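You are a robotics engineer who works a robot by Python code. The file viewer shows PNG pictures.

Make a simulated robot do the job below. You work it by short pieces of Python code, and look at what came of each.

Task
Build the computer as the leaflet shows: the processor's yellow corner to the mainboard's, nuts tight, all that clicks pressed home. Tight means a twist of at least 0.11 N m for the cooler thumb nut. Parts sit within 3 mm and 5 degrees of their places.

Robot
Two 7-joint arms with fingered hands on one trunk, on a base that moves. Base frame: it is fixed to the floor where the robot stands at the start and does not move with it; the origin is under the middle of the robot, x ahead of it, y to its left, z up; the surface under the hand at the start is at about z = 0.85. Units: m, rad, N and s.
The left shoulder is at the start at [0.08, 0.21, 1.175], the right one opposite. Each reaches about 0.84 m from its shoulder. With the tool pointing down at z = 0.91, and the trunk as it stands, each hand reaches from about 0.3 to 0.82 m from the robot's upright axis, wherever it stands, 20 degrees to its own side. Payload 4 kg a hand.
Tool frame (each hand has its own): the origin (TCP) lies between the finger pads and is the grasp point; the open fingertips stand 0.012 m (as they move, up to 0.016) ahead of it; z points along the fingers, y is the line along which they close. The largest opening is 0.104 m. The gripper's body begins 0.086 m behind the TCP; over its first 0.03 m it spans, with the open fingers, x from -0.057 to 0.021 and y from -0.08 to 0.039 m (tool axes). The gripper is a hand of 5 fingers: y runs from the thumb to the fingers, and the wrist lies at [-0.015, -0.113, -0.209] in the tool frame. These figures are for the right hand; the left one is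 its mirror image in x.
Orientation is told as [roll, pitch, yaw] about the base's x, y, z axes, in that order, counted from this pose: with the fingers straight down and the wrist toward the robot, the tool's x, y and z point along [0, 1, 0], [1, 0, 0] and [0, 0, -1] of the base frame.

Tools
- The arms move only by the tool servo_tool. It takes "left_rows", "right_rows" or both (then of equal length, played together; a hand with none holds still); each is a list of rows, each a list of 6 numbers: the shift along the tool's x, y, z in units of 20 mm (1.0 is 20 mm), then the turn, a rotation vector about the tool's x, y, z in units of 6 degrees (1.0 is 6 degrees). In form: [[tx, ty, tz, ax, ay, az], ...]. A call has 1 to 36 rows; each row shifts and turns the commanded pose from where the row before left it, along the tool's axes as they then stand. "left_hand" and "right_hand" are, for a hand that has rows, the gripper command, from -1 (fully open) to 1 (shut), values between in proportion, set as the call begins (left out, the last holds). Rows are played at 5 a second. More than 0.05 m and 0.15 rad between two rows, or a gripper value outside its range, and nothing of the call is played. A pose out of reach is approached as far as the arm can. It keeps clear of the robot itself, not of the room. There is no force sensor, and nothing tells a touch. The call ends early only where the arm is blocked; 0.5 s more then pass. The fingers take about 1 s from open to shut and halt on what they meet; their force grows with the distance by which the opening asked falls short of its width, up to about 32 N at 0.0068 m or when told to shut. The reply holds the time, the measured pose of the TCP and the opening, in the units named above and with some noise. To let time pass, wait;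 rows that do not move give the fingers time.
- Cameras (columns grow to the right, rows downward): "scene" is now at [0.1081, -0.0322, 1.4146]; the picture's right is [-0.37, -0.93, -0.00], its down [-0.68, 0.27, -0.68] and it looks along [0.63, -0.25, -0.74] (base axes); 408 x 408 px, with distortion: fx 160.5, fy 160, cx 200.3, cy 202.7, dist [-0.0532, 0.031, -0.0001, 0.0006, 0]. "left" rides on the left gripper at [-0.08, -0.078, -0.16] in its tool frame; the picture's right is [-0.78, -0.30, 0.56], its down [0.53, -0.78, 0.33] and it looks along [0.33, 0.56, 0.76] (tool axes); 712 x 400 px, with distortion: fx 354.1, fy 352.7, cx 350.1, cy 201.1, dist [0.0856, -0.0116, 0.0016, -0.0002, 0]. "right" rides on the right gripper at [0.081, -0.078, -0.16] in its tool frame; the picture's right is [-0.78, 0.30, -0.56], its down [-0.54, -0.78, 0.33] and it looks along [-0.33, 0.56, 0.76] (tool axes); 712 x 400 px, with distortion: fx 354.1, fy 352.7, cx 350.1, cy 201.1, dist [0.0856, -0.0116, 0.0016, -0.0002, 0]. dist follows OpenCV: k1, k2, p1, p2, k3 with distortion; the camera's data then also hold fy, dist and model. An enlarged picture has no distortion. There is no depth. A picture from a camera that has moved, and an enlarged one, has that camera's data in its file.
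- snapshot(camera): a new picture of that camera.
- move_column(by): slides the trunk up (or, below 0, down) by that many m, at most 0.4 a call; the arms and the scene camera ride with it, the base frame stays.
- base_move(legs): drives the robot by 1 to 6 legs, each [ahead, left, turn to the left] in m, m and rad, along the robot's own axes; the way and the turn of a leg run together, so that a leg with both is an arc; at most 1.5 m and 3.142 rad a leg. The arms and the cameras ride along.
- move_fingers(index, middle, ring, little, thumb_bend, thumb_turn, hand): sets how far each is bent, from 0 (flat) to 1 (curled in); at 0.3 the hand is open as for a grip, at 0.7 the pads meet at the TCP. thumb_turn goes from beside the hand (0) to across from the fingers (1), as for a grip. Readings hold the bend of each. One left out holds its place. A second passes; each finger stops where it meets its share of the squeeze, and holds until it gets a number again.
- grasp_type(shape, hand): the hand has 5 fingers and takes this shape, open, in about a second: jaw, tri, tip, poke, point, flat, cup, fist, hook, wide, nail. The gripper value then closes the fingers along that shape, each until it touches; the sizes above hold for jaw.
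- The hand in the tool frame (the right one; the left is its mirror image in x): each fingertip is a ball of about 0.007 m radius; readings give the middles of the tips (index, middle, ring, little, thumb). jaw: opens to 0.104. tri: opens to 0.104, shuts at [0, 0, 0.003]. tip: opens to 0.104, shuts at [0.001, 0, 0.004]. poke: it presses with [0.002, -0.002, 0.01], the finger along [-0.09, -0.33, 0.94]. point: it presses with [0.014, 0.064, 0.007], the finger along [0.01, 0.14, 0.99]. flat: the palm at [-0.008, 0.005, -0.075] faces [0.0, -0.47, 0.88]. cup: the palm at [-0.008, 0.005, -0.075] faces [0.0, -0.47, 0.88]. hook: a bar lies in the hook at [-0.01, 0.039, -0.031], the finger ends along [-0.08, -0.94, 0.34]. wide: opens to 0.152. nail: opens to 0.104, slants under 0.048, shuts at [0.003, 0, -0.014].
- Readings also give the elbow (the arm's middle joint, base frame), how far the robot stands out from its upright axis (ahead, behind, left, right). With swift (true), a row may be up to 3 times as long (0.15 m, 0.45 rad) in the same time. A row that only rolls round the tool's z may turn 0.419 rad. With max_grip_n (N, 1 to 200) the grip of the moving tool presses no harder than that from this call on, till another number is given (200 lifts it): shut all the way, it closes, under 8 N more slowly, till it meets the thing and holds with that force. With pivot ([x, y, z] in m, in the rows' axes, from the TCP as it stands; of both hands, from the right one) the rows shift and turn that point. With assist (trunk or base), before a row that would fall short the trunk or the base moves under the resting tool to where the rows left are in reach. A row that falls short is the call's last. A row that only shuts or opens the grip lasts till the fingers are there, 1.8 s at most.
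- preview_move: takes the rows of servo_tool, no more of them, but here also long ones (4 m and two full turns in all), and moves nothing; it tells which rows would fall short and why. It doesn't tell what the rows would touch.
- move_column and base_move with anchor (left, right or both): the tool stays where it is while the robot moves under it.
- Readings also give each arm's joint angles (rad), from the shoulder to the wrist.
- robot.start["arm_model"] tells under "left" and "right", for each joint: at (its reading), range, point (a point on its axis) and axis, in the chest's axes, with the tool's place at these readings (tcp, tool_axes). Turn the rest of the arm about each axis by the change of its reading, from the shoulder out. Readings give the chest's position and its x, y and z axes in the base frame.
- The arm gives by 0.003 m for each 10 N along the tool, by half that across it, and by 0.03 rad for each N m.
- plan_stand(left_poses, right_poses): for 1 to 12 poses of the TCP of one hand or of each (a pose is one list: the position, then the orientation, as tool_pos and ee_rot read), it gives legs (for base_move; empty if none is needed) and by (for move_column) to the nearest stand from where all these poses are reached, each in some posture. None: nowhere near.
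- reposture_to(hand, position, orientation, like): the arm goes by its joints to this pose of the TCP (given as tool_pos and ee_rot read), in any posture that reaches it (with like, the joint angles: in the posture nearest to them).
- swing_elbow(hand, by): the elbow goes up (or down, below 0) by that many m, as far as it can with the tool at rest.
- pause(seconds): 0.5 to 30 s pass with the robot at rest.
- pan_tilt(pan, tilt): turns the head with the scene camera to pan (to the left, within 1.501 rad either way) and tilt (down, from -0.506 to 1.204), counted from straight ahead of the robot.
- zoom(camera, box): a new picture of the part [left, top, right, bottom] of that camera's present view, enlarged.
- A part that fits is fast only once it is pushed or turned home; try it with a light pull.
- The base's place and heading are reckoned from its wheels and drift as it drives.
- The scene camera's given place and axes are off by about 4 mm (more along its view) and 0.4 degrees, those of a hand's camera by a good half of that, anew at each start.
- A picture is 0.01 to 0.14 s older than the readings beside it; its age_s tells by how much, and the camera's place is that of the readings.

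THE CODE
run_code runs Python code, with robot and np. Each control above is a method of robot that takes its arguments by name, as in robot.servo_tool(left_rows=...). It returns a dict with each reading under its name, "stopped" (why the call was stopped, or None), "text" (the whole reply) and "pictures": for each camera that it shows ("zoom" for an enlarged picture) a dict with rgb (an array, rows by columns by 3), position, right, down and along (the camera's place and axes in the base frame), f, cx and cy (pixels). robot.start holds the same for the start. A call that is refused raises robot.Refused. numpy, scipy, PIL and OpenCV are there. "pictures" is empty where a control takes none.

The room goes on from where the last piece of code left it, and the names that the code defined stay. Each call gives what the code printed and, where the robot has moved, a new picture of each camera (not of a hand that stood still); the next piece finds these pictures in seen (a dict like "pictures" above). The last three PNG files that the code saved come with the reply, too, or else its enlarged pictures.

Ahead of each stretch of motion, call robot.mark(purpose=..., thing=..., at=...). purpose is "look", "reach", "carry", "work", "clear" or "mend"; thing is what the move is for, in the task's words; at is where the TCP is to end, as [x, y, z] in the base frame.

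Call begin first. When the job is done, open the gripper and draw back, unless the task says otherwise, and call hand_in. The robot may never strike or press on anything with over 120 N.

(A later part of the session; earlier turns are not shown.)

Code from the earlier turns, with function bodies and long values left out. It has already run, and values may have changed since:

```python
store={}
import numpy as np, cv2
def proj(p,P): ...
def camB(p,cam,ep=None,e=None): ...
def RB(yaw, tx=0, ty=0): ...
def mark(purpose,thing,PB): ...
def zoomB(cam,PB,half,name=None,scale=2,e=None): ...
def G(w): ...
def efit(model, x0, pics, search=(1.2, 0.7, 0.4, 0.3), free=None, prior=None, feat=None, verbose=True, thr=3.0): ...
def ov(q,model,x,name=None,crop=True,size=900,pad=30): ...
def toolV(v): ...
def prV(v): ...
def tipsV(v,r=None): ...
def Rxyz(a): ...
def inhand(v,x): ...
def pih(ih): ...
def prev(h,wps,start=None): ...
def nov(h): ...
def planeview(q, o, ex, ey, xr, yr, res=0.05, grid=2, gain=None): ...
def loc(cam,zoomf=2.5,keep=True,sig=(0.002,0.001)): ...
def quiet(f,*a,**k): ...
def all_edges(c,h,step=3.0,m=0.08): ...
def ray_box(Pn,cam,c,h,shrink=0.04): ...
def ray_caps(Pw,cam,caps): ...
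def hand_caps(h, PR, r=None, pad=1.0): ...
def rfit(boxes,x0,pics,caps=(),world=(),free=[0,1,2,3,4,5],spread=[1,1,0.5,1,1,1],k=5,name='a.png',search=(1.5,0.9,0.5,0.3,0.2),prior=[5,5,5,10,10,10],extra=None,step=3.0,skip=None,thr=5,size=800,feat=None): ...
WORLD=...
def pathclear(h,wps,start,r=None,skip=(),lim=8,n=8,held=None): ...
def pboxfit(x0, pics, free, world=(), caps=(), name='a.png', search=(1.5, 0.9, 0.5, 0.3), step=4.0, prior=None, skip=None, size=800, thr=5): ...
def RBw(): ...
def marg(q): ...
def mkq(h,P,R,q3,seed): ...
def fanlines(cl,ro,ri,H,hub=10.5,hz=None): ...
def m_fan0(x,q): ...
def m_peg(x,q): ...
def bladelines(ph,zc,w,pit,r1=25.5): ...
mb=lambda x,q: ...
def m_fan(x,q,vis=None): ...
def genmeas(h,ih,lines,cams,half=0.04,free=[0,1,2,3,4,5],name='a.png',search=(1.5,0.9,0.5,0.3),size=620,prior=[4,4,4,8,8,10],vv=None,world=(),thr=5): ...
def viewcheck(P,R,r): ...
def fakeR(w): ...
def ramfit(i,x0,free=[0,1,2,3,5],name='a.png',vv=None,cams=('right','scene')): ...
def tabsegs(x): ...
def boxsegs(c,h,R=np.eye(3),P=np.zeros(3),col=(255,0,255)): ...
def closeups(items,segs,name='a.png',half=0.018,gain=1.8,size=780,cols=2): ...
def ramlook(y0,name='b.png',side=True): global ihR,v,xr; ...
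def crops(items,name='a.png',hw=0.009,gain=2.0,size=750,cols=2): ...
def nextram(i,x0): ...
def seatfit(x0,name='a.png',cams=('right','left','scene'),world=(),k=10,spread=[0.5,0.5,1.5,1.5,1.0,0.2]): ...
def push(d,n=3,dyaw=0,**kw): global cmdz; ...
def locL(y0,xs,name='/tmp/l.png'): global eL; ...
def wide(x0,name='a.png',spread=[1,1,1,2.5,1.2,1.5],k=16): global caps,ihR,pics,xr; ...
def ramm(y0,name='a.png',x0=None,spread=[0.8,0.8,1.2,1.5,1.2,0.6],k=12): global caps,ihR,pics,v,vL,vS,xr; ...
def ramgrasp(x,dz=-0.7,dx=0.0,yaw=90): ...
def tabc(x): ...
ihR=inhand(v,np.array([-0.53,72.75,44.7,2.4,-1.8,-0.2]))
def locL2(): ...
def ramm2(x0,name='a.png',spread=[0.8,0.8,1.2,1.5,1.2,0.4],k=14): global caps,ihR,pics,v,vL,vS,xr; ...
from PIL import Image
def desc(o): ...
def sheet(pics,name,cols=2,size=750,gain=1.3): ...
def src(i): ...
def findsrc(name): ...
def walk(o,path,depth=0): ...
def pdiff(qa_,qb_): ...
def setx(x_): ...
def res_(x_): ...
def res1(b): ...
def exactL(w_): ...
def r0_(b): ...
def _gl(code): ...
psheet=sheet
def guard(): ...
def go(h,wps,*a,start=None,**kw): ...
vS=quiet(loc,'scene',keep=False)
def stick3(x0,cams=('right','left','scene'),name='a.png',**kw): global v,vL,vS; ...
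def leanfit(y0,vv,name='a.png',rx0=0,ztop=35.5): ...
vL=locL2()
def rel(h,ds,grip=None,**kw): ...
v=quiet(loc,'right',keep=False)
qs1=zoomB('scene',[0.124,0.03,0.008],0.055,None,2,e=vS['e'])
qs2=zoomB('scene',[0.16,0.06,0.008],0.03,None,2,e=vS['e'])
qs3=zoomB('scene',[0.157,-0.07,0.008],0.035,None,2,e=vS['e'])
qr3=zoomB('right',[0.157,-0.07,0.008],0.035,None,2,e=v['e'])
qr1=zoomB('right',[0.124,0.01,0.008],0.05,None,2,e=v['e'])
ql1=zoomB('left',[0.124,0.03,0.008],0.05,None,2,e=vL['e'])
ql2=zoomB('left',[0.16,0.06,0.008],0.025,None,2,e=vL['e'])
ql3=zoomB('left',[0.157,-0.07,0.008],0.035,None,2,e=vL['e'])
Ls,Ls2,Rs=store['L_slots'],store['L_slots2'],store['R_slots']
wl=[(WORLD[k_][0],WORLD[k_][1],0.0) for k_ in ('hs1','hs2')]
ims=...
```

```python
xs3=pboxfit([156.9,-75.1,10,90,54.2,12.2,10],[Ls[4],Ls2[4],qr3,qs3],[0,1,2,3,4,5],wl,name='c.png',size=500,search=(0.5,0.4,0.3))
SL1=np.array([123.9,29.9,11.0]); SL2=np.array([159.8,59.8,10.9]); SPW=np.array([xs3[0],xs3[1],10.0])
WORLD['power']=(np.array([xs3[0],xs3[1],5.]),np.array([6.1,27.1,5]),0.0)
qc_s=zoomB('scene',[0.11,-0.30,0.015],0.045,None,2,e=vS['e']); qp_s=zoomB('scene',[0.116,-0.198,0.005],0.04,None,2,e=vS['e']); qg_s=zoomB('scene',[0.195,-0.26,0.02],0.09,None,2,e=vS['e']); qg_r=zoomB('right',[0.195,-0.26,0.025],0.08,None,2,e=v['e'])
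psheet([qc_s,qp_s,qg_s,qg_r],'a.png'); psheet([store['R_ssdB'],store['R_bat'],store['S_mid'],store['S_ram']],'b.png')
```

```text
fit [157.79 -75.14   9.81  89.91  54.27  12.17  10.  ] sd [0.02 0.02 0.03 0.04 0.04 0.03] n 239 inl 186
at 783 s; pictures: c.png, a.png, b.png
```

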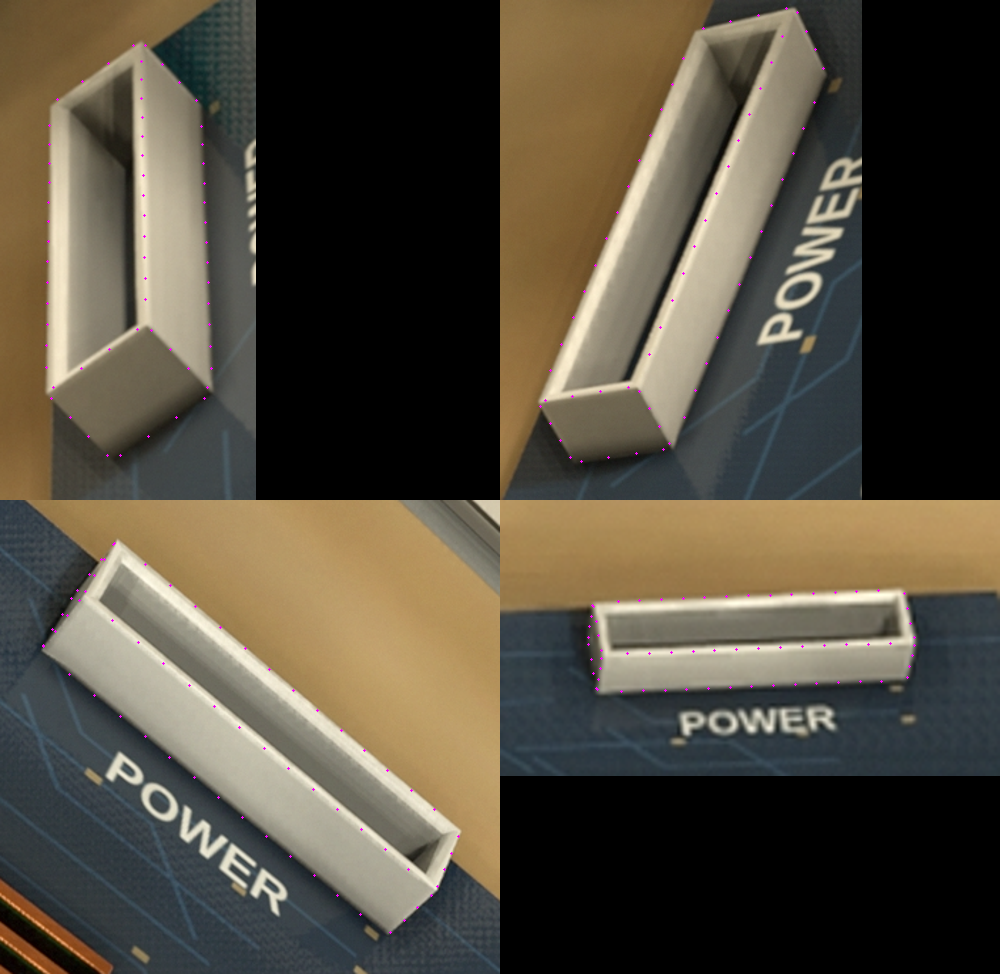

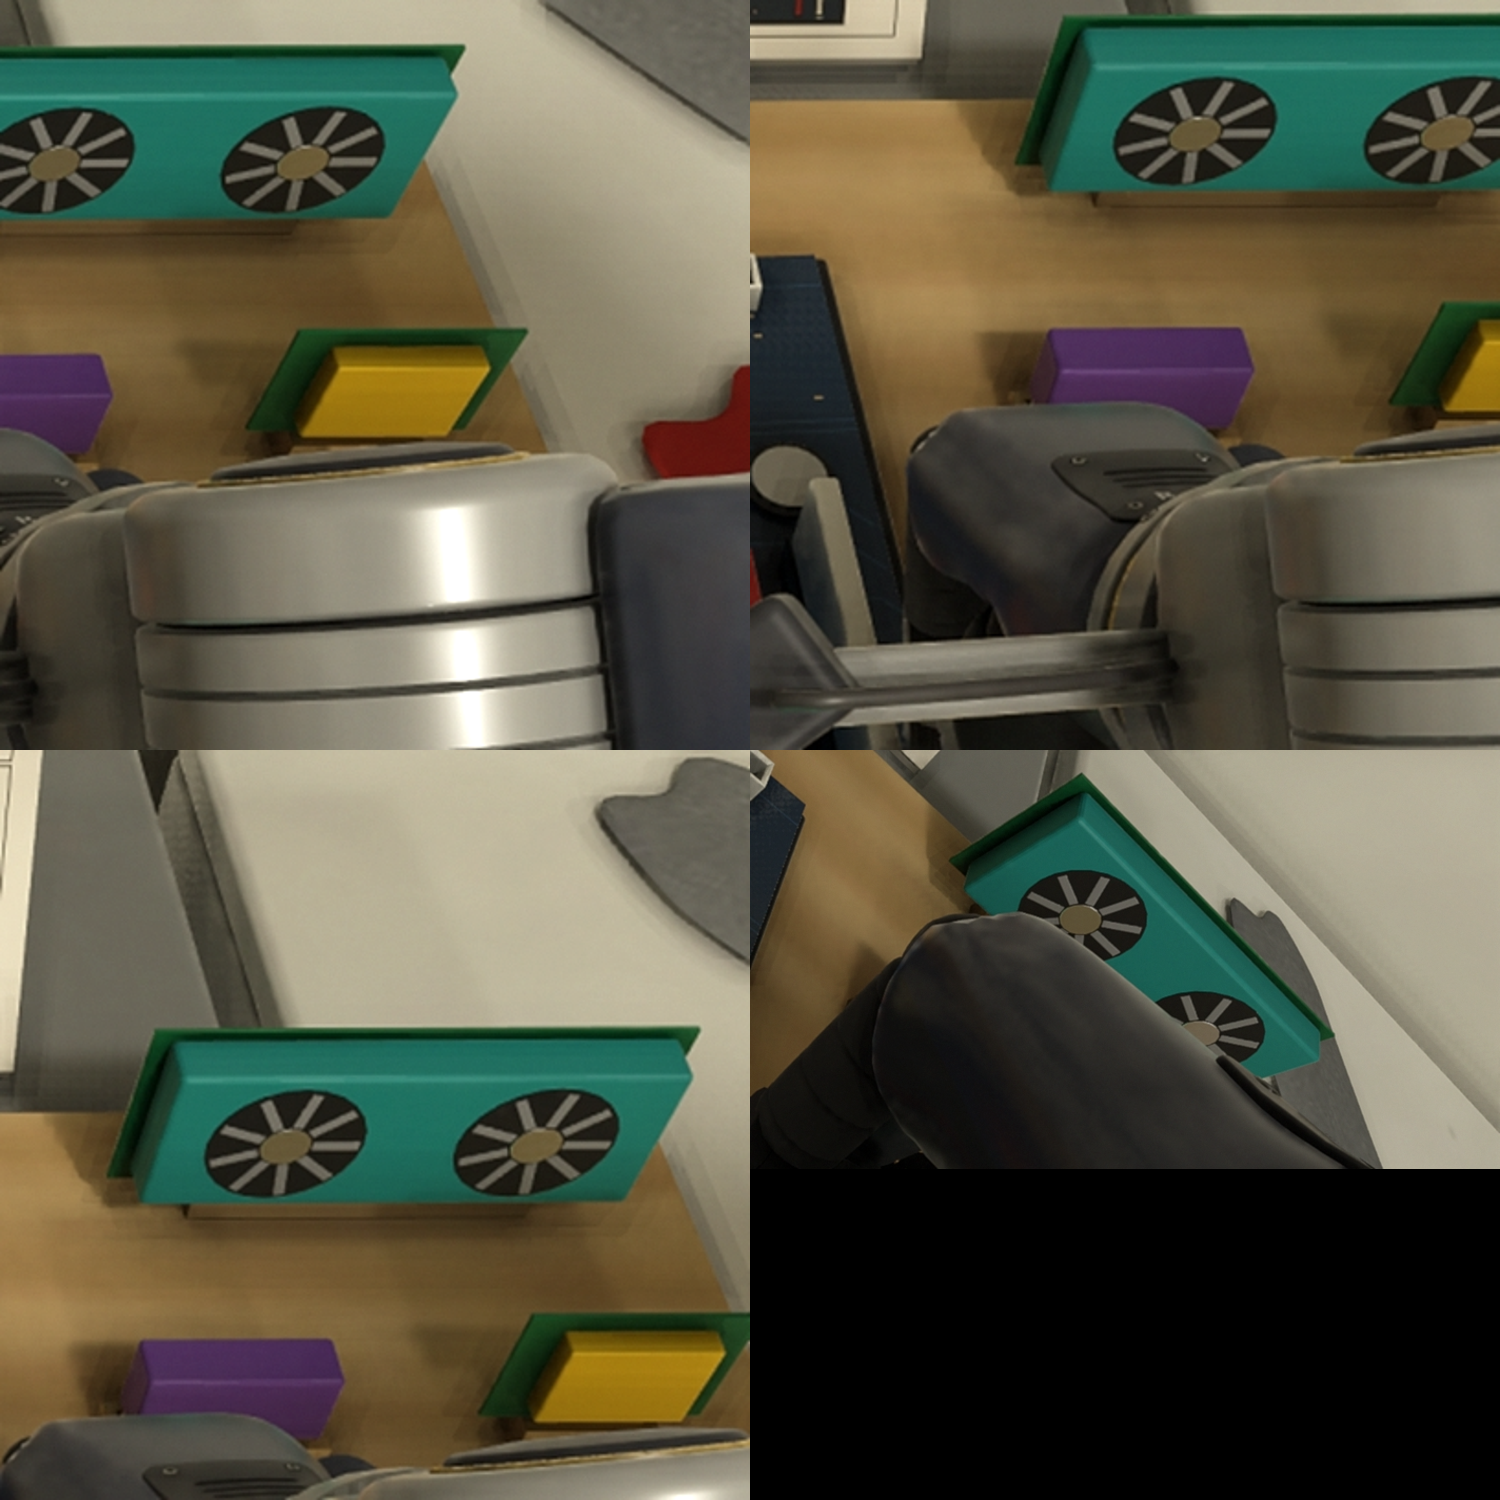

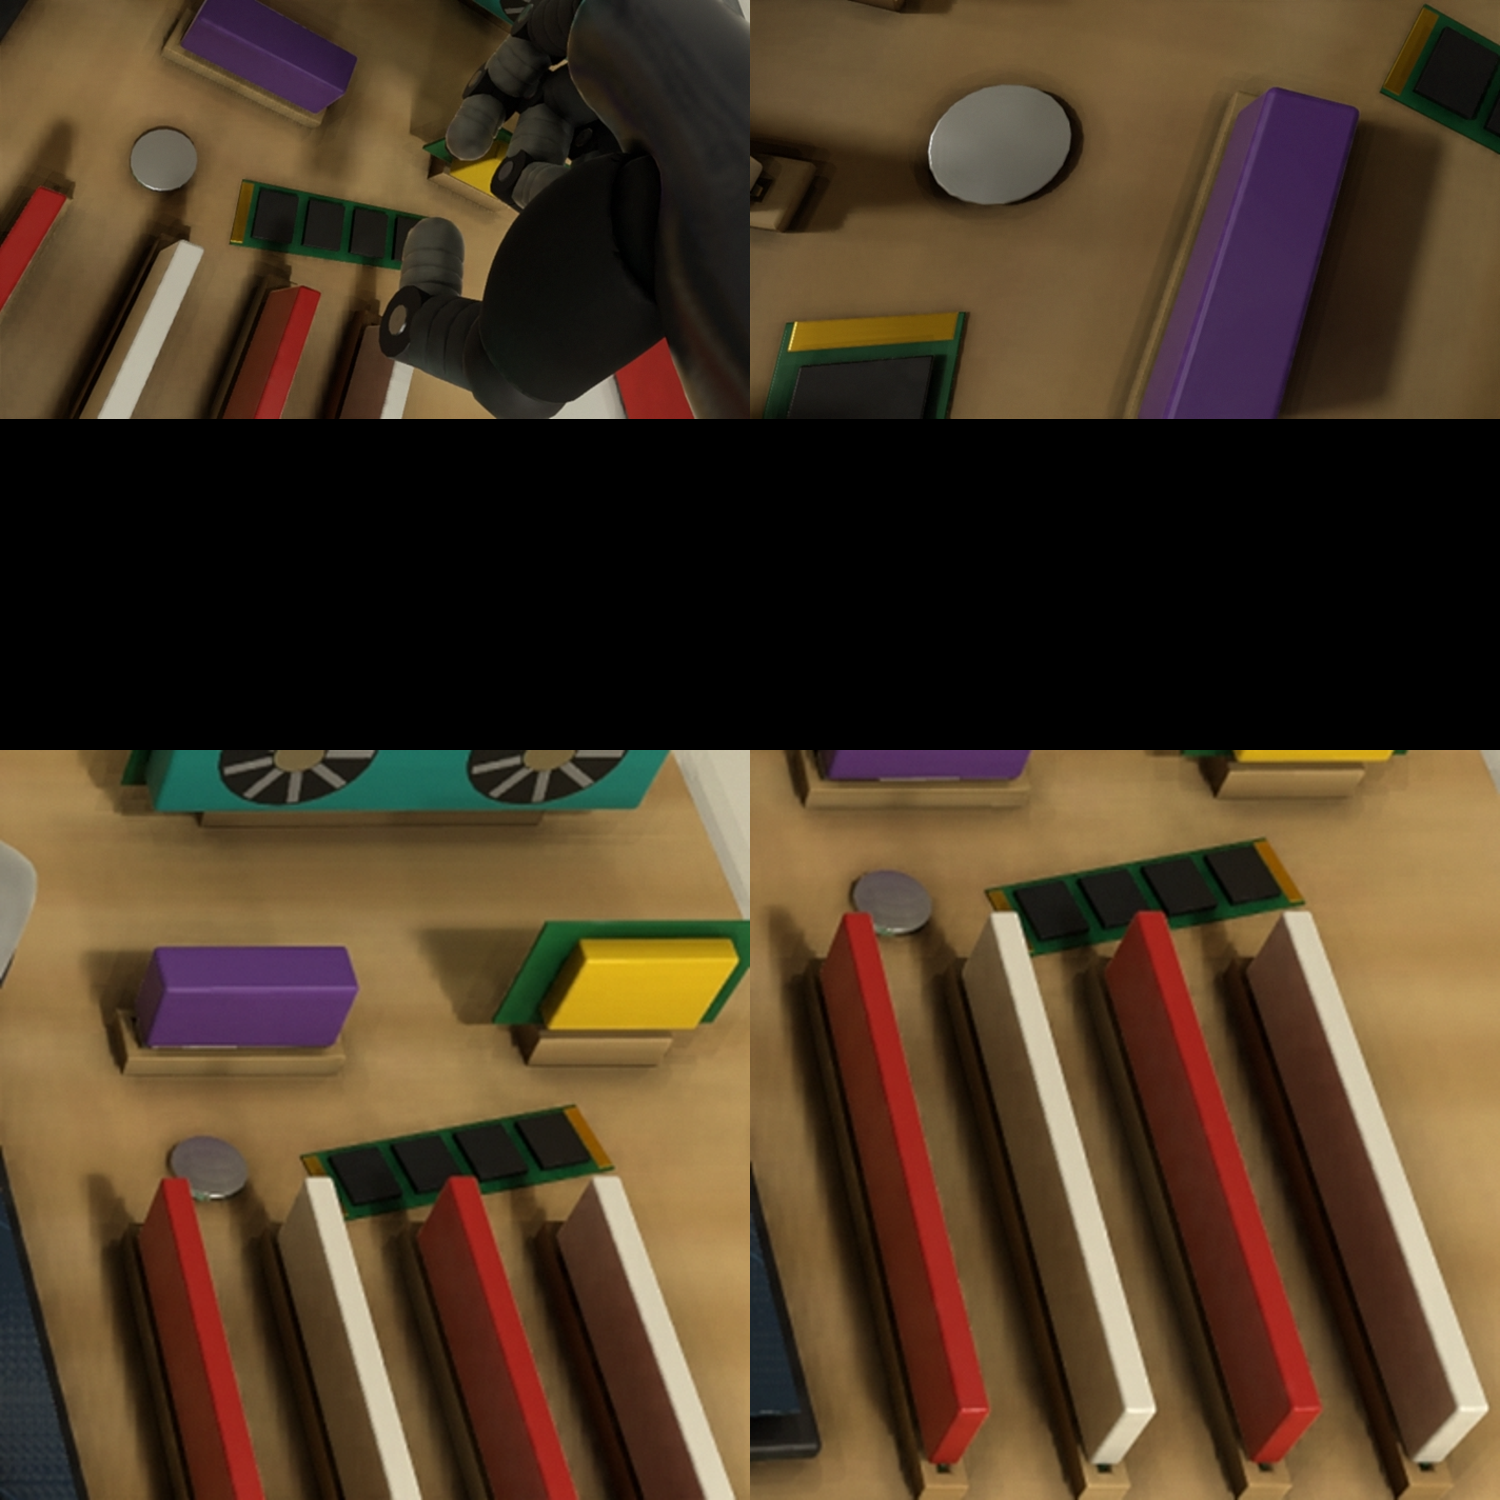

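```python
q_=camB(vL['full'],'left',2,vL['e']); print(np.round(q_['position']*1e3,1),np.round(q_['along'],2)); print([np.round(proj(q_,p_*1e-3)).tolist() for p_ in (SL1,SL2,SPW,SL2+[0,30,50],SL1+[0,75,70])])
Image.fromarray(vL['full']['rgb']).resize((1424,800)).save('a.png')
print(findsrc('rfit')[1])
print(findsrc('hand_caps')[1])
```

```text
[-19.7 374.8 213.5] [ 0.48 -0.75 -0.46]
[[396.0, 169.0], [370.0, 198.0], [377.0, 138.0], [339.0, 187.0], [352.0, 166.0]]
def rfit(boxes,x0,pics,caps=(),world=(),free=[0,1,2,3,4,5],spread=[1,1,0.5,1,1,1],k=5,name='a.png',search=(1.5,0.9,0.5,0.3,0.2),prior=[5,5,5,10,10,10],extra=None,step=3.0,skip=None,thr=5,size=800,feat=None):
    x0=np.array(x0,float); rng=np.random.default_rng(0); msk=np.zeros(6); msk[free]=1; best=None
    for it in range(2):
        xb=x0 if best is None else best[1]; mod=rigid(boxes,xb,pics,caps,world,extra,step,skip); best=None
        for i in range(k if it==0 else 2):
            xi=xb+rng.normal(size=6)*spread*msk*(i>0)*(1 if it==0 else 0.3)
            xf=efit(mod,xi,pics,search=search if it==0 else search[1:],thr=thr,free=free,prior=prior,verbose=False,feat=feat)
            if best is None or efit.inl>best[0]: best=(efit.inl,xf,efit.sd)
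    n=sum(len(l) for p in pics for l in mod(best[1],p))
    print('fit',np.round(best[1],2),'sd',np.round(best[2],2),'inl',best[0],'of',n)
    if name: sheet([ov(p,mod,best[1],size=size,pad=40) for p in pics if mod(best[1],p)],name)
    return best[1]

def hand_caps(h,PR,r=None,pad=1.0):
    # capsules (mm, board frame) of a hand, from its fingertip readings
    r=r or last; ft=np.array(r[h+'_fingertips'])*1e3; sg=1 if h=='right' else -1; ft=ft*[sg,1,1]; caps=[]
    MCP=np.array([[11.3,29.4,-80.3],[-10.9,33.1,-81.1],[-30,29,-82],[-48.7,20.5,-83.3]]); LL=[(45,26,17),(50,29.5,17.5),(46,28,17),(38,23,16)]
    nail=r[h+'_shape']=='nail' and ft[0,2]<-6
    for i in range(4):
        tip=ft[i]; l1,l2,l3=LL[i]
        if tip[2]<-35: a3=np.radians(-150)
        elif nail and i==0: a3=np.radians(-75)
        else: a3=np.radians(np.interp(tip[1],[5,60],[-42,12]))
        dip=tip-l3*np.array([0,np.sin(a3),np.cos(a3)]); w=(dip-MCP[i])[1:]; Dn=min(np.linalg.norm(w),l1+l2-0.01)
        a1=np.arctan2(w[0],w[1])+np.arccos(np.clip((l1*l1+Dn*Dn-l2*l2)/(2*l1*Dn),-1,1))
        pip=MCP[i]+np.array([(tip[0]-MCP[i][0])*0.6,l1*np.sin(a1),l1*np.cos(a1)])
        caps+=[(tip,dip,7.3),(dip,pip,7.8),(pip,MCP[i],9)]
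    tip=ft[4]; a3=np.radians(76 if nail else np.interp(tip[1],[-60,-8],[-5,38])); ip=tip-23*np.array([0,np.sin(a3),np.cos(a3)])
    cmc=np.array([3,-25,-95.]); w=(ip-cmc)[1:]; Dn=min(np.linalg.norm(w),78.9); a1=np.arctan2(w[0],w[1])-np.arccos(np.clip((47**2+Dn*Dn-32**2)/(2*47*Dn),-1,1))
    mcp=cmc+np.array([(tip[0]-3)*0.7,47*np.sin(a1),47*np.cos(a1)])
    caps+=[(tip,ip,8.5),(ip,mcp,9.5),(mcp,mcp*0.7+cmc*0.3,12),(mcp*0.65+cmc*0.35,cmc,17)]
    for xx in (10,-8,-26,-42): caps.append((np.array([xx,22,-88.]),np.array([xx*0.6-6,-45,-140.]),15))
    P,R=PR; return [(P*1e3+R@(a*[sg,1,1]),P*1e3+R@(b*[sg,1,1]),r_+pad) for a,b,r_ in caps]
at 783 s; pictures: a.png
```

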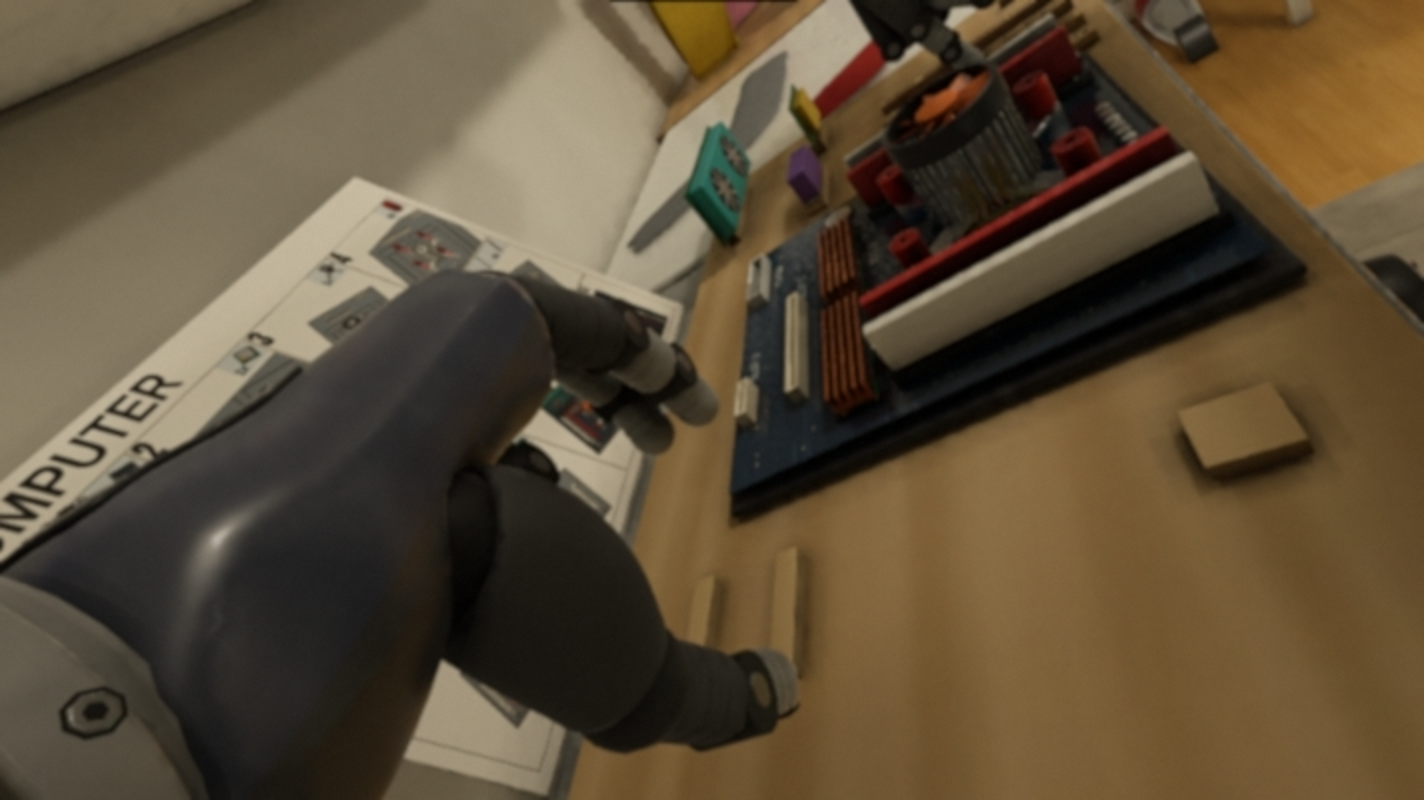

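```python
RC=RB(-2.9)
wps=[(np.array([-0.018,-0.130,0.052]),RB(0)),(np.array([0.05,-0.235,0.088]),RB(-2)),(np.array([0.1075,-0.298,0.088]),RC)]
pathclear('right',wps,toolV(v),lim=14,skip=('seat-98',)); print(prev('right',wps+[(np.array([0.1075,-0.298,0.02]),RC)]))
mark('reach','yellow card',np.array([0.108,-0.298,0.024]))
r=go('right',wps,start=toolV(v),blend=0.02)
r=robot.grasp_type(shape='tri',hand='right'); last=r; print(r['right_fingertips'])
v=quiet(loc,'right',keep=False); prV(v); print(v['n'])
vS=quiet(loc,'scene',keep=False); vL=quiet(loc,'left',keep=False); print(vS['n'],vL['n'])
qc_r=zoomB('right',[0.11,-0.30,0.015],0.035,None,2,e=v['e']); qc_l=zoomB('left',[0.11,-0.30,0.015],0.035,None,2,e=vL['e']); qp_r=zoomB('right',[0.116,-0.198,0.005],0.035,None,2,e=v['e']); qg_r2=zoomB('right',[0.195,-0.26,0.025],0.08,None,2,e=v['e'])
psheet([qc_r,qc_l,qp_r,qg_r2],'a.png')
```

```text
every row is in reach
t 785.0 stopped None right w 0.0001 q [1.079, 1.717, -1.909, 1.539, 1.349, -0.672, 0.635] elbowB [-0.27  -0.423  0.398]
right B mm [ 104.34 -292.36   86.45] rpy [ 0.03  0.13 -2.45]
[[0.0071, 0.0538, 0.0037], [-0.0072, 0.0556, 0.0039], [-0.0248, -0.0073, -0.0552], [-0.0373, -0.0088, -0.0616], [-0.0007, -0.0569, 0.0015]]
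right by pads: B mm [ 104.16 -292.31   86.59] rpy [-0.03  0.08 -2.47]
0
32 12
at 786 s; pictures: scene, right, a.png
```

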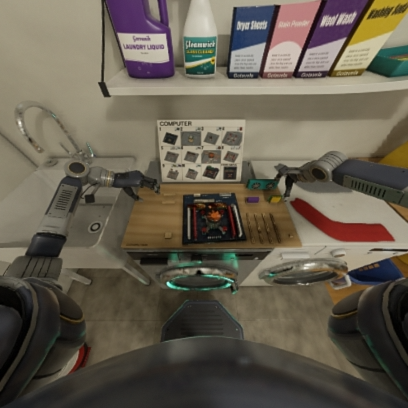

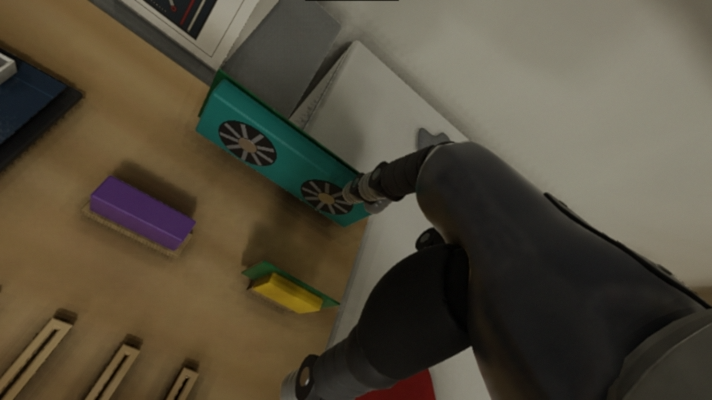

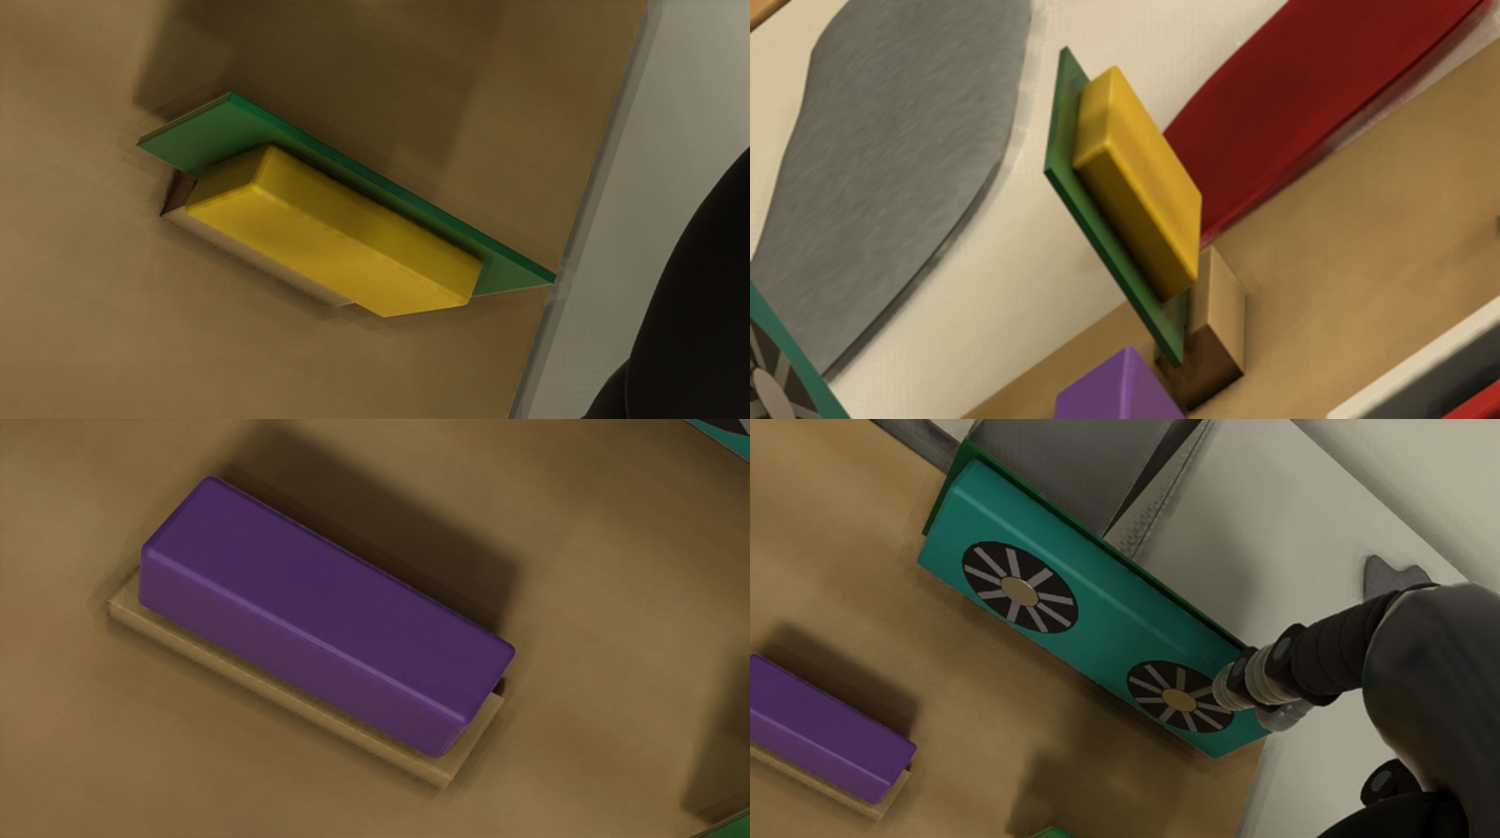

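```python
def gfit(boxfun,x0,pics,free,shift={},caps=(),world=(),name='a.png',search=(2.0,1.2,0.7,0.4,0.3),prior=None,step=3.0,size=700,thr=4,iters=2,skip=None):
    # x[:6] pose, then sizes; shift: {index of picture: index in x of its 3 offsets}
    x=np.array(x0,float); key={id(q_['rgb']):i_ for i_,q_ in enumerate(pics)}
    for it in range(iters):
        R_=Rxyz(x[3:6]); B_=boxfun(x); vis={}
        for i_,q_ in enumerate(pics):
            cam=q_['position']*1e3+(x[shift[i_]:shift[i_]+3] if i_ in shift else 0); cl=(cam-x[:3])@R_; ls=[]
            for bi,(c_,h_) in enumerate(B_):
                for l in all_edges(c_,h_,step):
                    if skip and skip(bi,l): continue
                    hid=np.zeros(len(l),bool); Pw=l@R_.T+x[:3]
                    for c2,h2 in B_: hid|=ray_box(l,cl,c2,h2)
                    for c2,h2 in world: hid|=ray_box(Pw,cam,c2,h2,-0.3)
                    if len(caps): hid|=ray_caps(Pw,cam,caps)
                    if (~hid).sum()>1: ls.append((bi,(l[~hid]-c_)/h_))
            vis[i_]=ls
        def model(xx,q_):
            i_=key[id(q_['rgb'])]; R2=Rxyz(xx[3:6]); B2=boxfun(xx); d_=xx[shift[i_]:shift[i_]+3] if i_ in shift else 0
            return [(u*B2[bi][1]+B2[bi][0])@R2.T+xx[:3]-d_ for bi,u in vis[i_]]
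        x=efit(model,x,pics,search=search if it==0 else search[1:],free=free,prior=prior,thr=thr,verbose=it==iters-1)
    if name: sheet([ov(p_,model,x,size=size,pad=30) for p_ in pics if model(x,p_)],name)
    return x
A3=lambda *a:np.array(a,float)
def cardfun(x):
    L_,H_,bt,bl,bh,bz=x[6:12]
    return [(A3(0,0,-H_/2),A3(0.8,L_/2,H_/2)),(A3(-0.8-bt/2,0,-bz-bh/2),A3(bt/2,bl/2,bh/2))]
Sc=store['S_cards']
xc0=[112.4,-299.2,36.3,0,0,-2.9, 60,40,7,40,28,6, 2.5,-5,0, 0,0,0]
xcard=gfit(cardfun,xc0,[Sc,qc_s,qc_r,qc_l],[0,1,2,4,5,6,7,8,9,10,11,12,13,14,16,17],shift={2:12,3:15},prior=[3]*3+[2]*3+[5]*6+[3,3,2]+[1,1,1],search=(3,2,1.2,0.7,0.4,0.3))
```

```text
fit [ 111.34 -299.07   36.87    0.     -0.86   -2.73   60.04   42.      6.99   39.76   29.99    5.6     4.84   -6.27   -3.04    0.     -0.68    0.29] sd [0.22 0.19 0.26 0.08 0.04 0.11 0.14 0.03 0.08 0.11 0.05 0.2  0.17 0.35 0.95 0.07] n 571 inl 497
at 786 s; pictures: a.png
```

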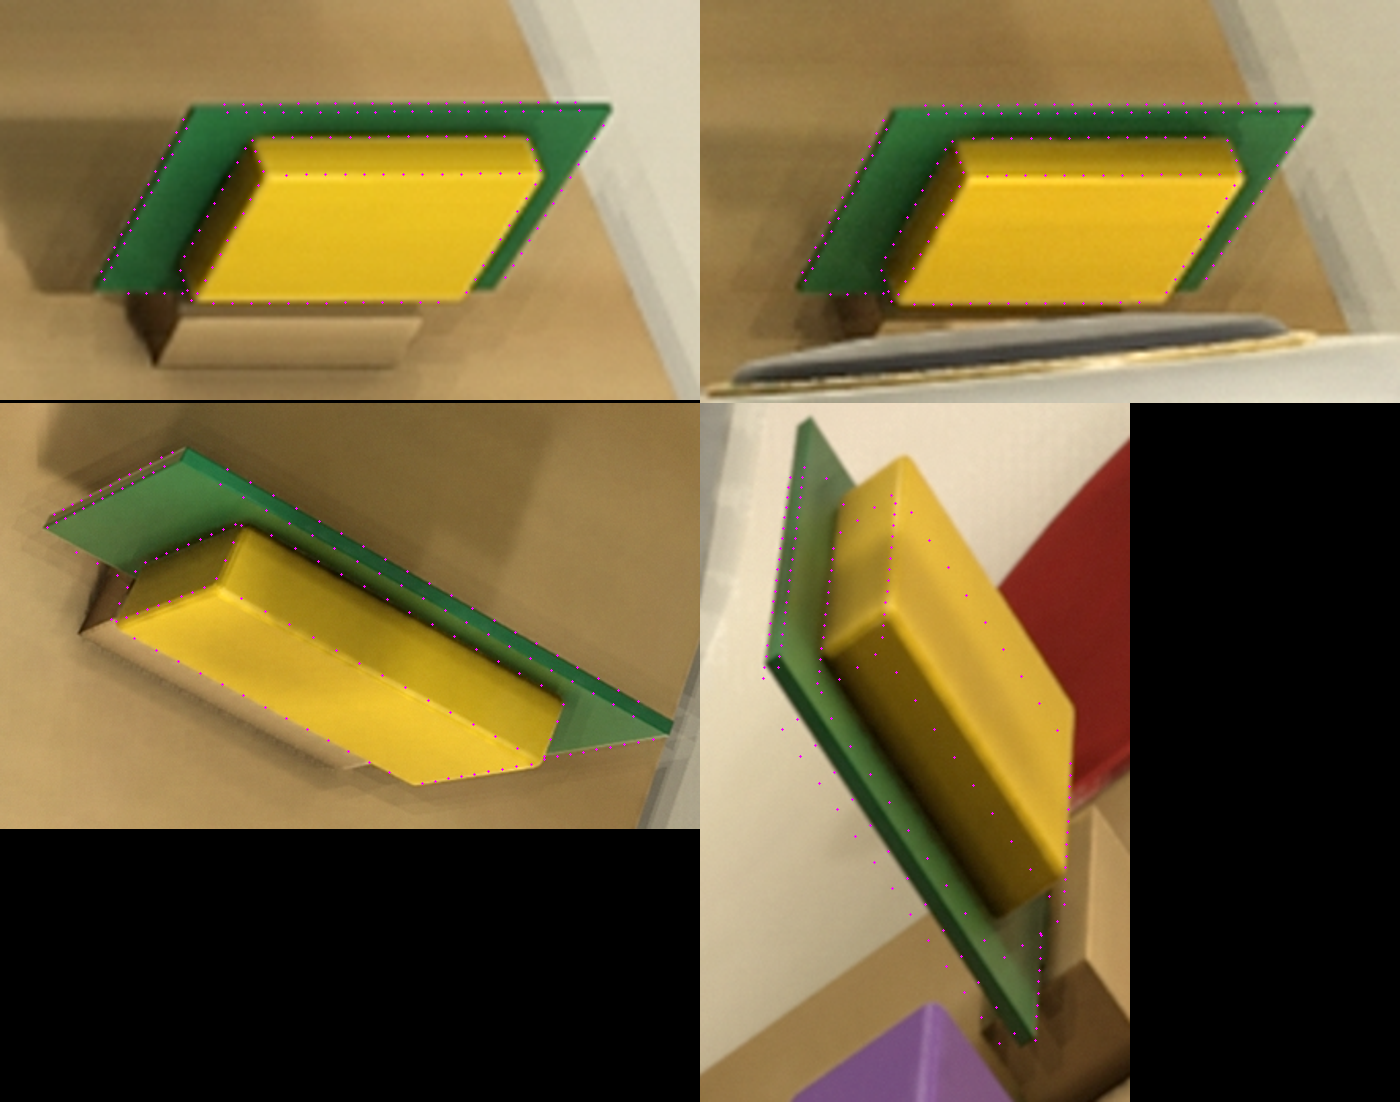

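```python
CARDB=cardfun(A3(0,0,0,0,0,0,60,42,7,40,30,6))
xcard=gfit(cardfun,np.r_[xcard[:6],60,42,7,40,30,6,xcard[12:15],0,0,-1.5],[Sc,qc_s,qc_r,qc_l],[0,1,2,4,5,12,13,14,15,17],shift={2:12,3:15},prior=[3]*3+[2]*3+[5]*6+[3,3,2]+[2,1,2],search=(1.5,1.2,0.7,0.4,0.3),size=500)
caps=hand_caps('right',toolV(v))
xr=rfit(CARDB,np.r_[xcard[:3]-xcard[12:15],xcard[3:6]],[qc_r],caps,free=[0,1,2,4,5],name=None,spread=[0.5,0.5,1,0,0.5,0.3])
def plugfun(x): return [(A3(0,0,-x[8]/2),A3(x[6]/2,x[7]/2,x[8]/2))]
xplug=gfit(plugfun,[116.2,-197.9,19.5,0,0,-2.7,14.5,51,25,*xcard[12:15]],[Sc,store['S_mid'],qp_r],[0,1,2,5,6,7,8,9,10,11],shift={2:9},prior=[3]*3+[2]*3+[5]*3+[1,1,1],name='b.png',search=(3,2,1.2,0.7,0.4,0.3))
def gpufun(x):
    L_,H_,bt,bl,bh,bz=x[6:12]
    return [(A3(0,0,-H_/2),A3(0.8,L_/2,H_/2)),(A3(-0.8-bt/2,0,-bz-bh/2),A3(bt/2,bl/2,bh/2))]
xgpu=gfit(gpufun,[199.5,-261.8,56,0,0,-2.8,150,60,14,140,52,3,*xcard[12:15]],[Sc,qg_s,qg_r,qg_r2],[0,1,2,4,5,6,7,8,9,10,11,12,13,14],shift={3:12},prior=[3]*3+[2]*3+[5]*6+[1,1,1],name='c.png',search=(4,3,2,1.2,0.7,0.4,0.3),step=5,caps=hand_caps('right',(np.array([-0.0225,-0.1108,0.0402]),RB(0))))
```

```text
fit [ 112.51 -300.15   35.65    0.     -1.18   -2.82   60.     42.      7.     40.     30.      6.      6.24   -7.35   -4.92    1.02    0.     -0.75] sd [0.5  0.4  0.61 0.06 0.04 0.48 0.39 0.61 0.43 0.5 ] n 579 inl 468
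fit [ 106.64 -293.05   39.57    0.     -0.96   -2.82] sd [0.09 0.09 0.24 0.06 0.05] inl 122 of 161
fit [ 115.18 -197.31   21.28    0.      0.     -2.79   14.23   51.     29.56    6.9    -4.18  -12.81] sd [0.74 0.44 0.91 0.06 0.06 0.13 0.11 0.6  0.47 0.6 ] n 245 inl 237
fit [ 199.53 -261.51   57.06    0.     -0.79   -2.85  149.72   60.11   13.84  138.66   50.79    2.82    4.28   -6.12   -2.11] sd [0.1  0.08 0.08 0.16 0.03 0.14 5.   0.06 0.1  0.19 0.05 0.18 0.09 0.22] n 608 inl 568
at 786 s; pictures: a.png, b.png, c.png
```

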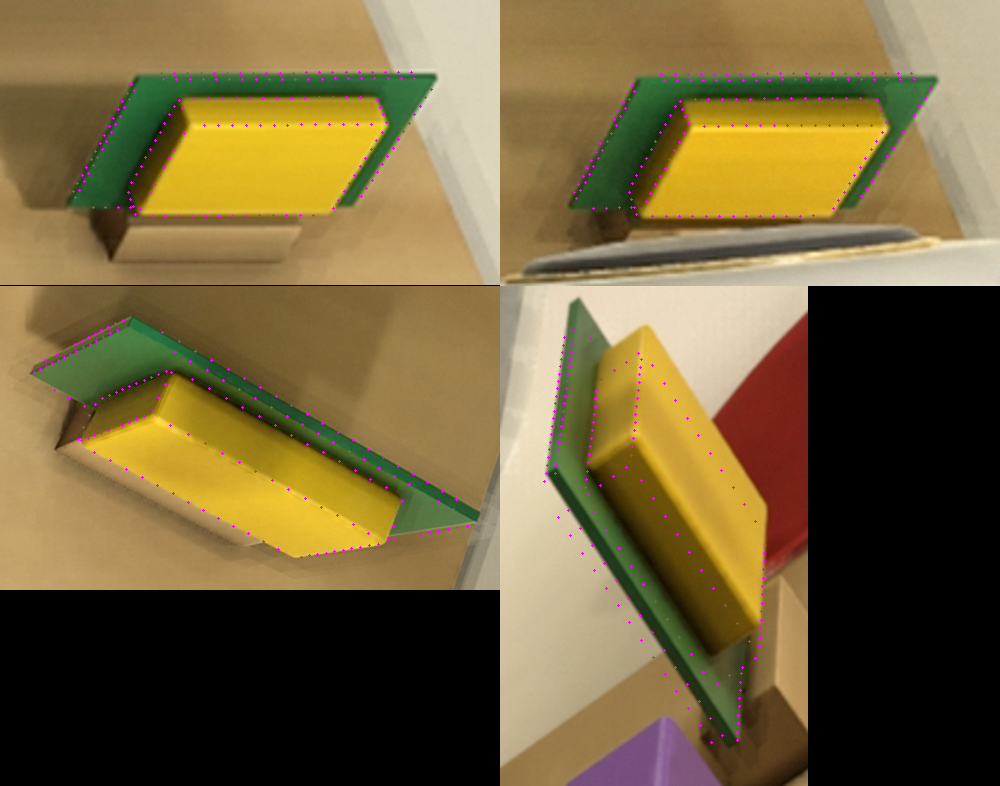

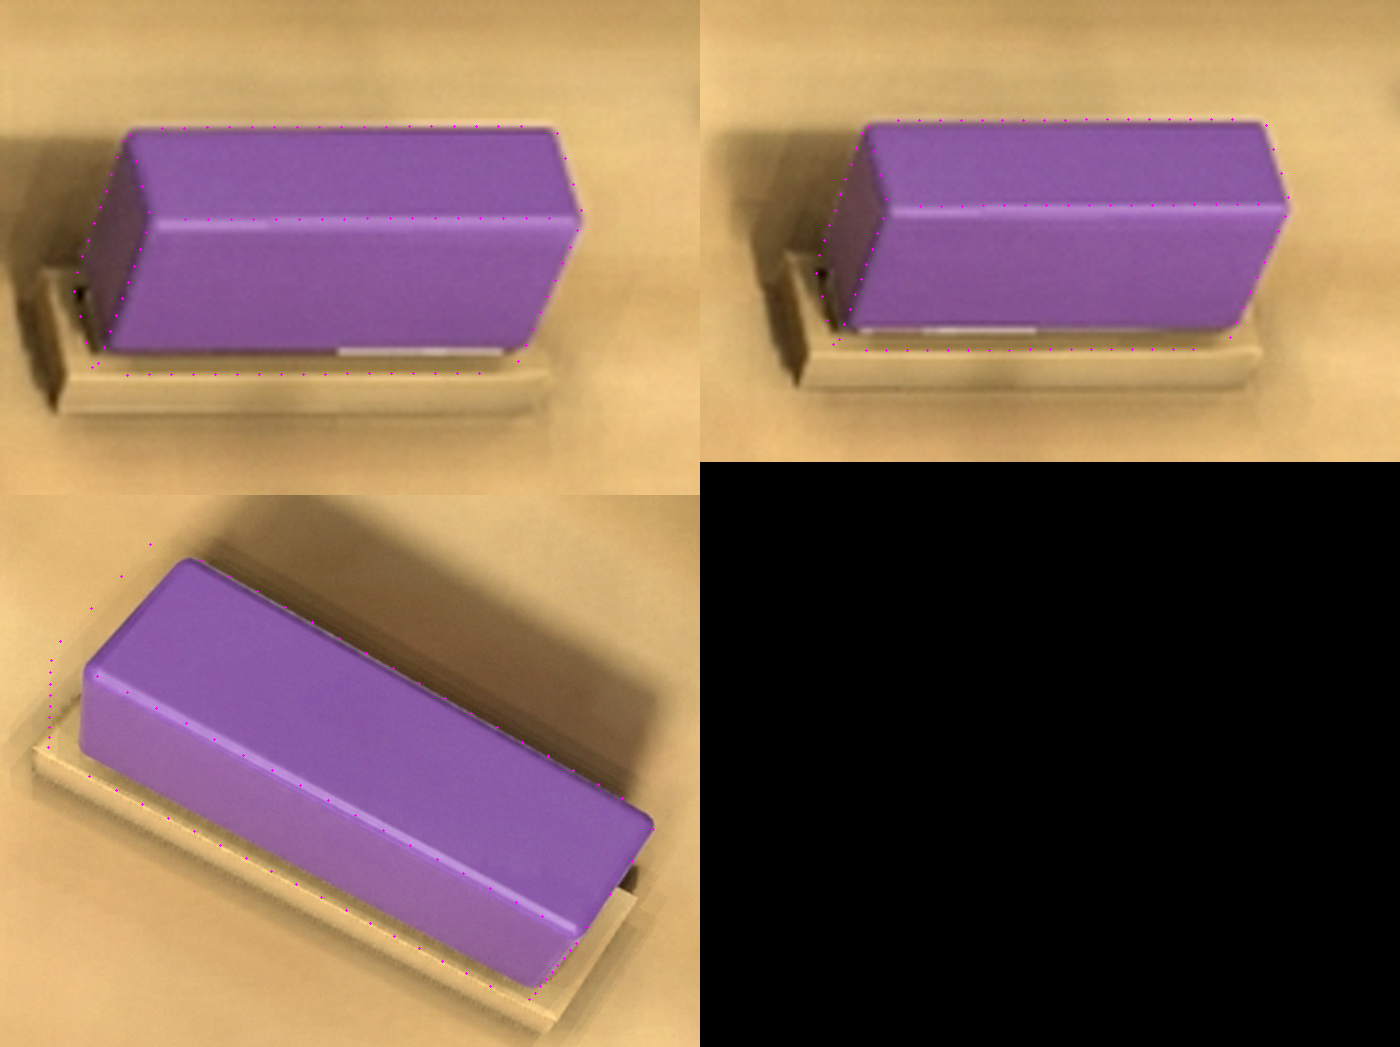

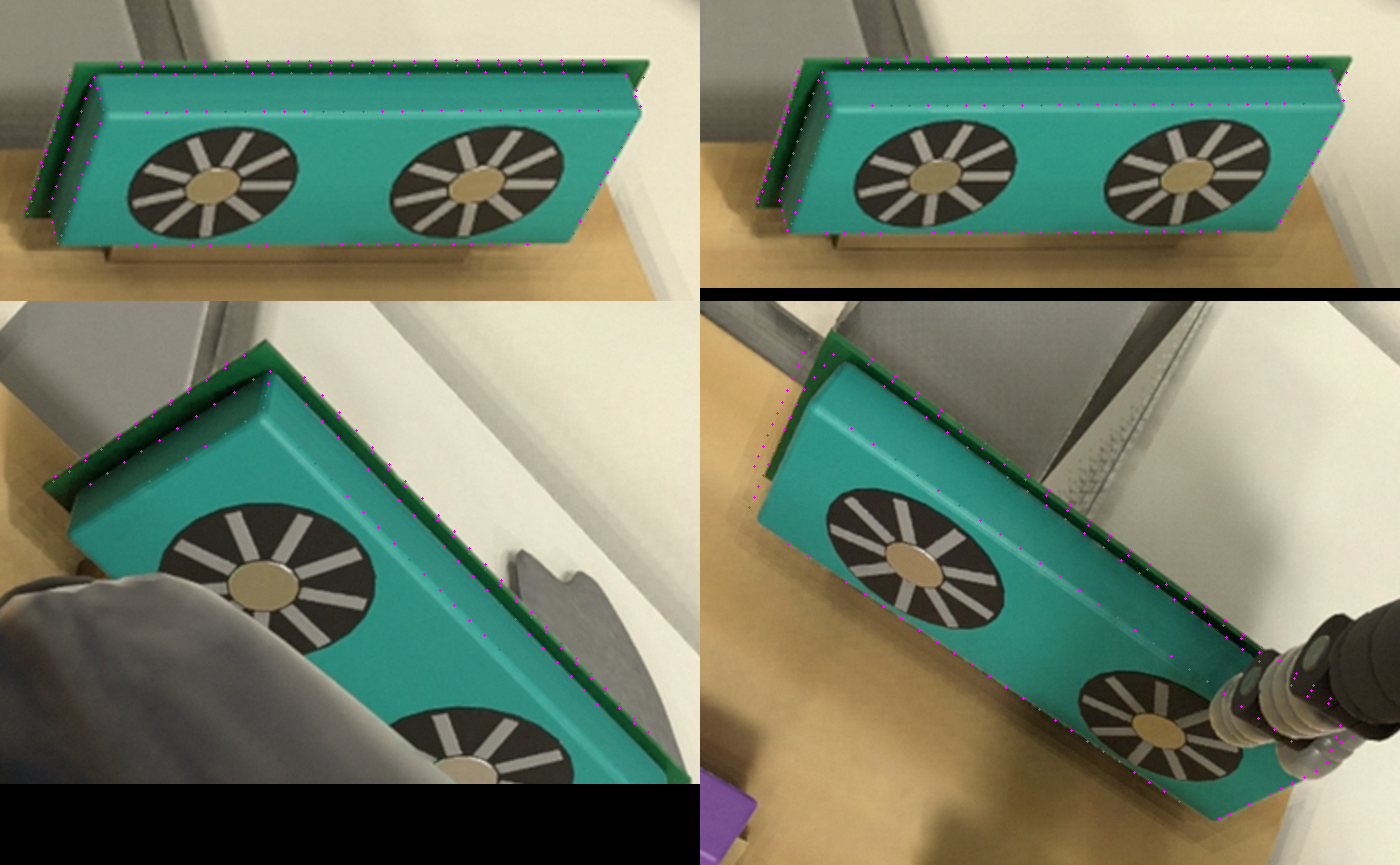

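```python
xr=A3(107.4,-293.9,37.5,0,-0.9,-2.82)
Rg=RB(-2.82); Pg=(xr[:3]+Rxyz(xr[3:6])@A3(-3.5,0,-11))*1e-3
mark('reach','yellow card',Pg)
r=go('right',[(Pg+[0,0,0.035],Rg),(Pg,Rg)],grip=G(0.030),n=7,blend=0.01,max_grip_n=14)
def partR(boxes,x0,half=0.04,name='a.png',free=[0,1,2,3,4,5],spread=[1,1,1,1,1,0.7],k=10,off=(0,0,-20),pads=False,step=3.0,world=()):
    global v,xr,ihR,caps
    v=quiet(loc,'right',keep=False) if pads else nov('right'); prV(v); caps=hand_caps('right',toolV(v))
    q_=zoomB('right',(np.array(x0[:3])+off)*1e-3,half,None,2,e=v['e'])
    xr=rfit(boxes,x0,[q_],caps,world,free=free,spread=spread,k=k,name=name,step=step,size=900); ihR=inhand(v,xr); pih(ihR)
    print('tips in part frame',np.round((tipsV(v)[[0,1,4]]-xr[:3])@Rxyz(xr[3:6]),1).tolist()); return q_
q_=partR(CARDB,xr,free=[0,1,2,4,5],spread=[1,1,1.5,0,0.5,0.3])
```

```text
t 788.1 stopped None right w 0.0319 q [1.049, 1.606, -1.997, 1.489, 1.194, -0.597, 0.724] elbowB [-0.261 -0.421  0.366]
right B mm [ 104.73 -294.3    28.51] rpy [-0.02  0.13 -3.03]
right by pads: B mm [ 104.73 -294.3    28.51] rpy [-0.02  0.13 -3.03]
fit [ 106.34 -293.3    40.88    0.     -1.49   -3.05] sd [0.15 0.13 0.32 0.11 0.08] inl 102 of 131
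in hand mm [  1.08   1.53 -12.37] rot [ 0.02 -1.62 -0.02]
tips in part frame [[19.7, 6.3, -17.0], [20.0, -10.0, -17.0], [-25.4, -1.3, -16.4]]
at 788 s; pictures: scene, right, a.png
```

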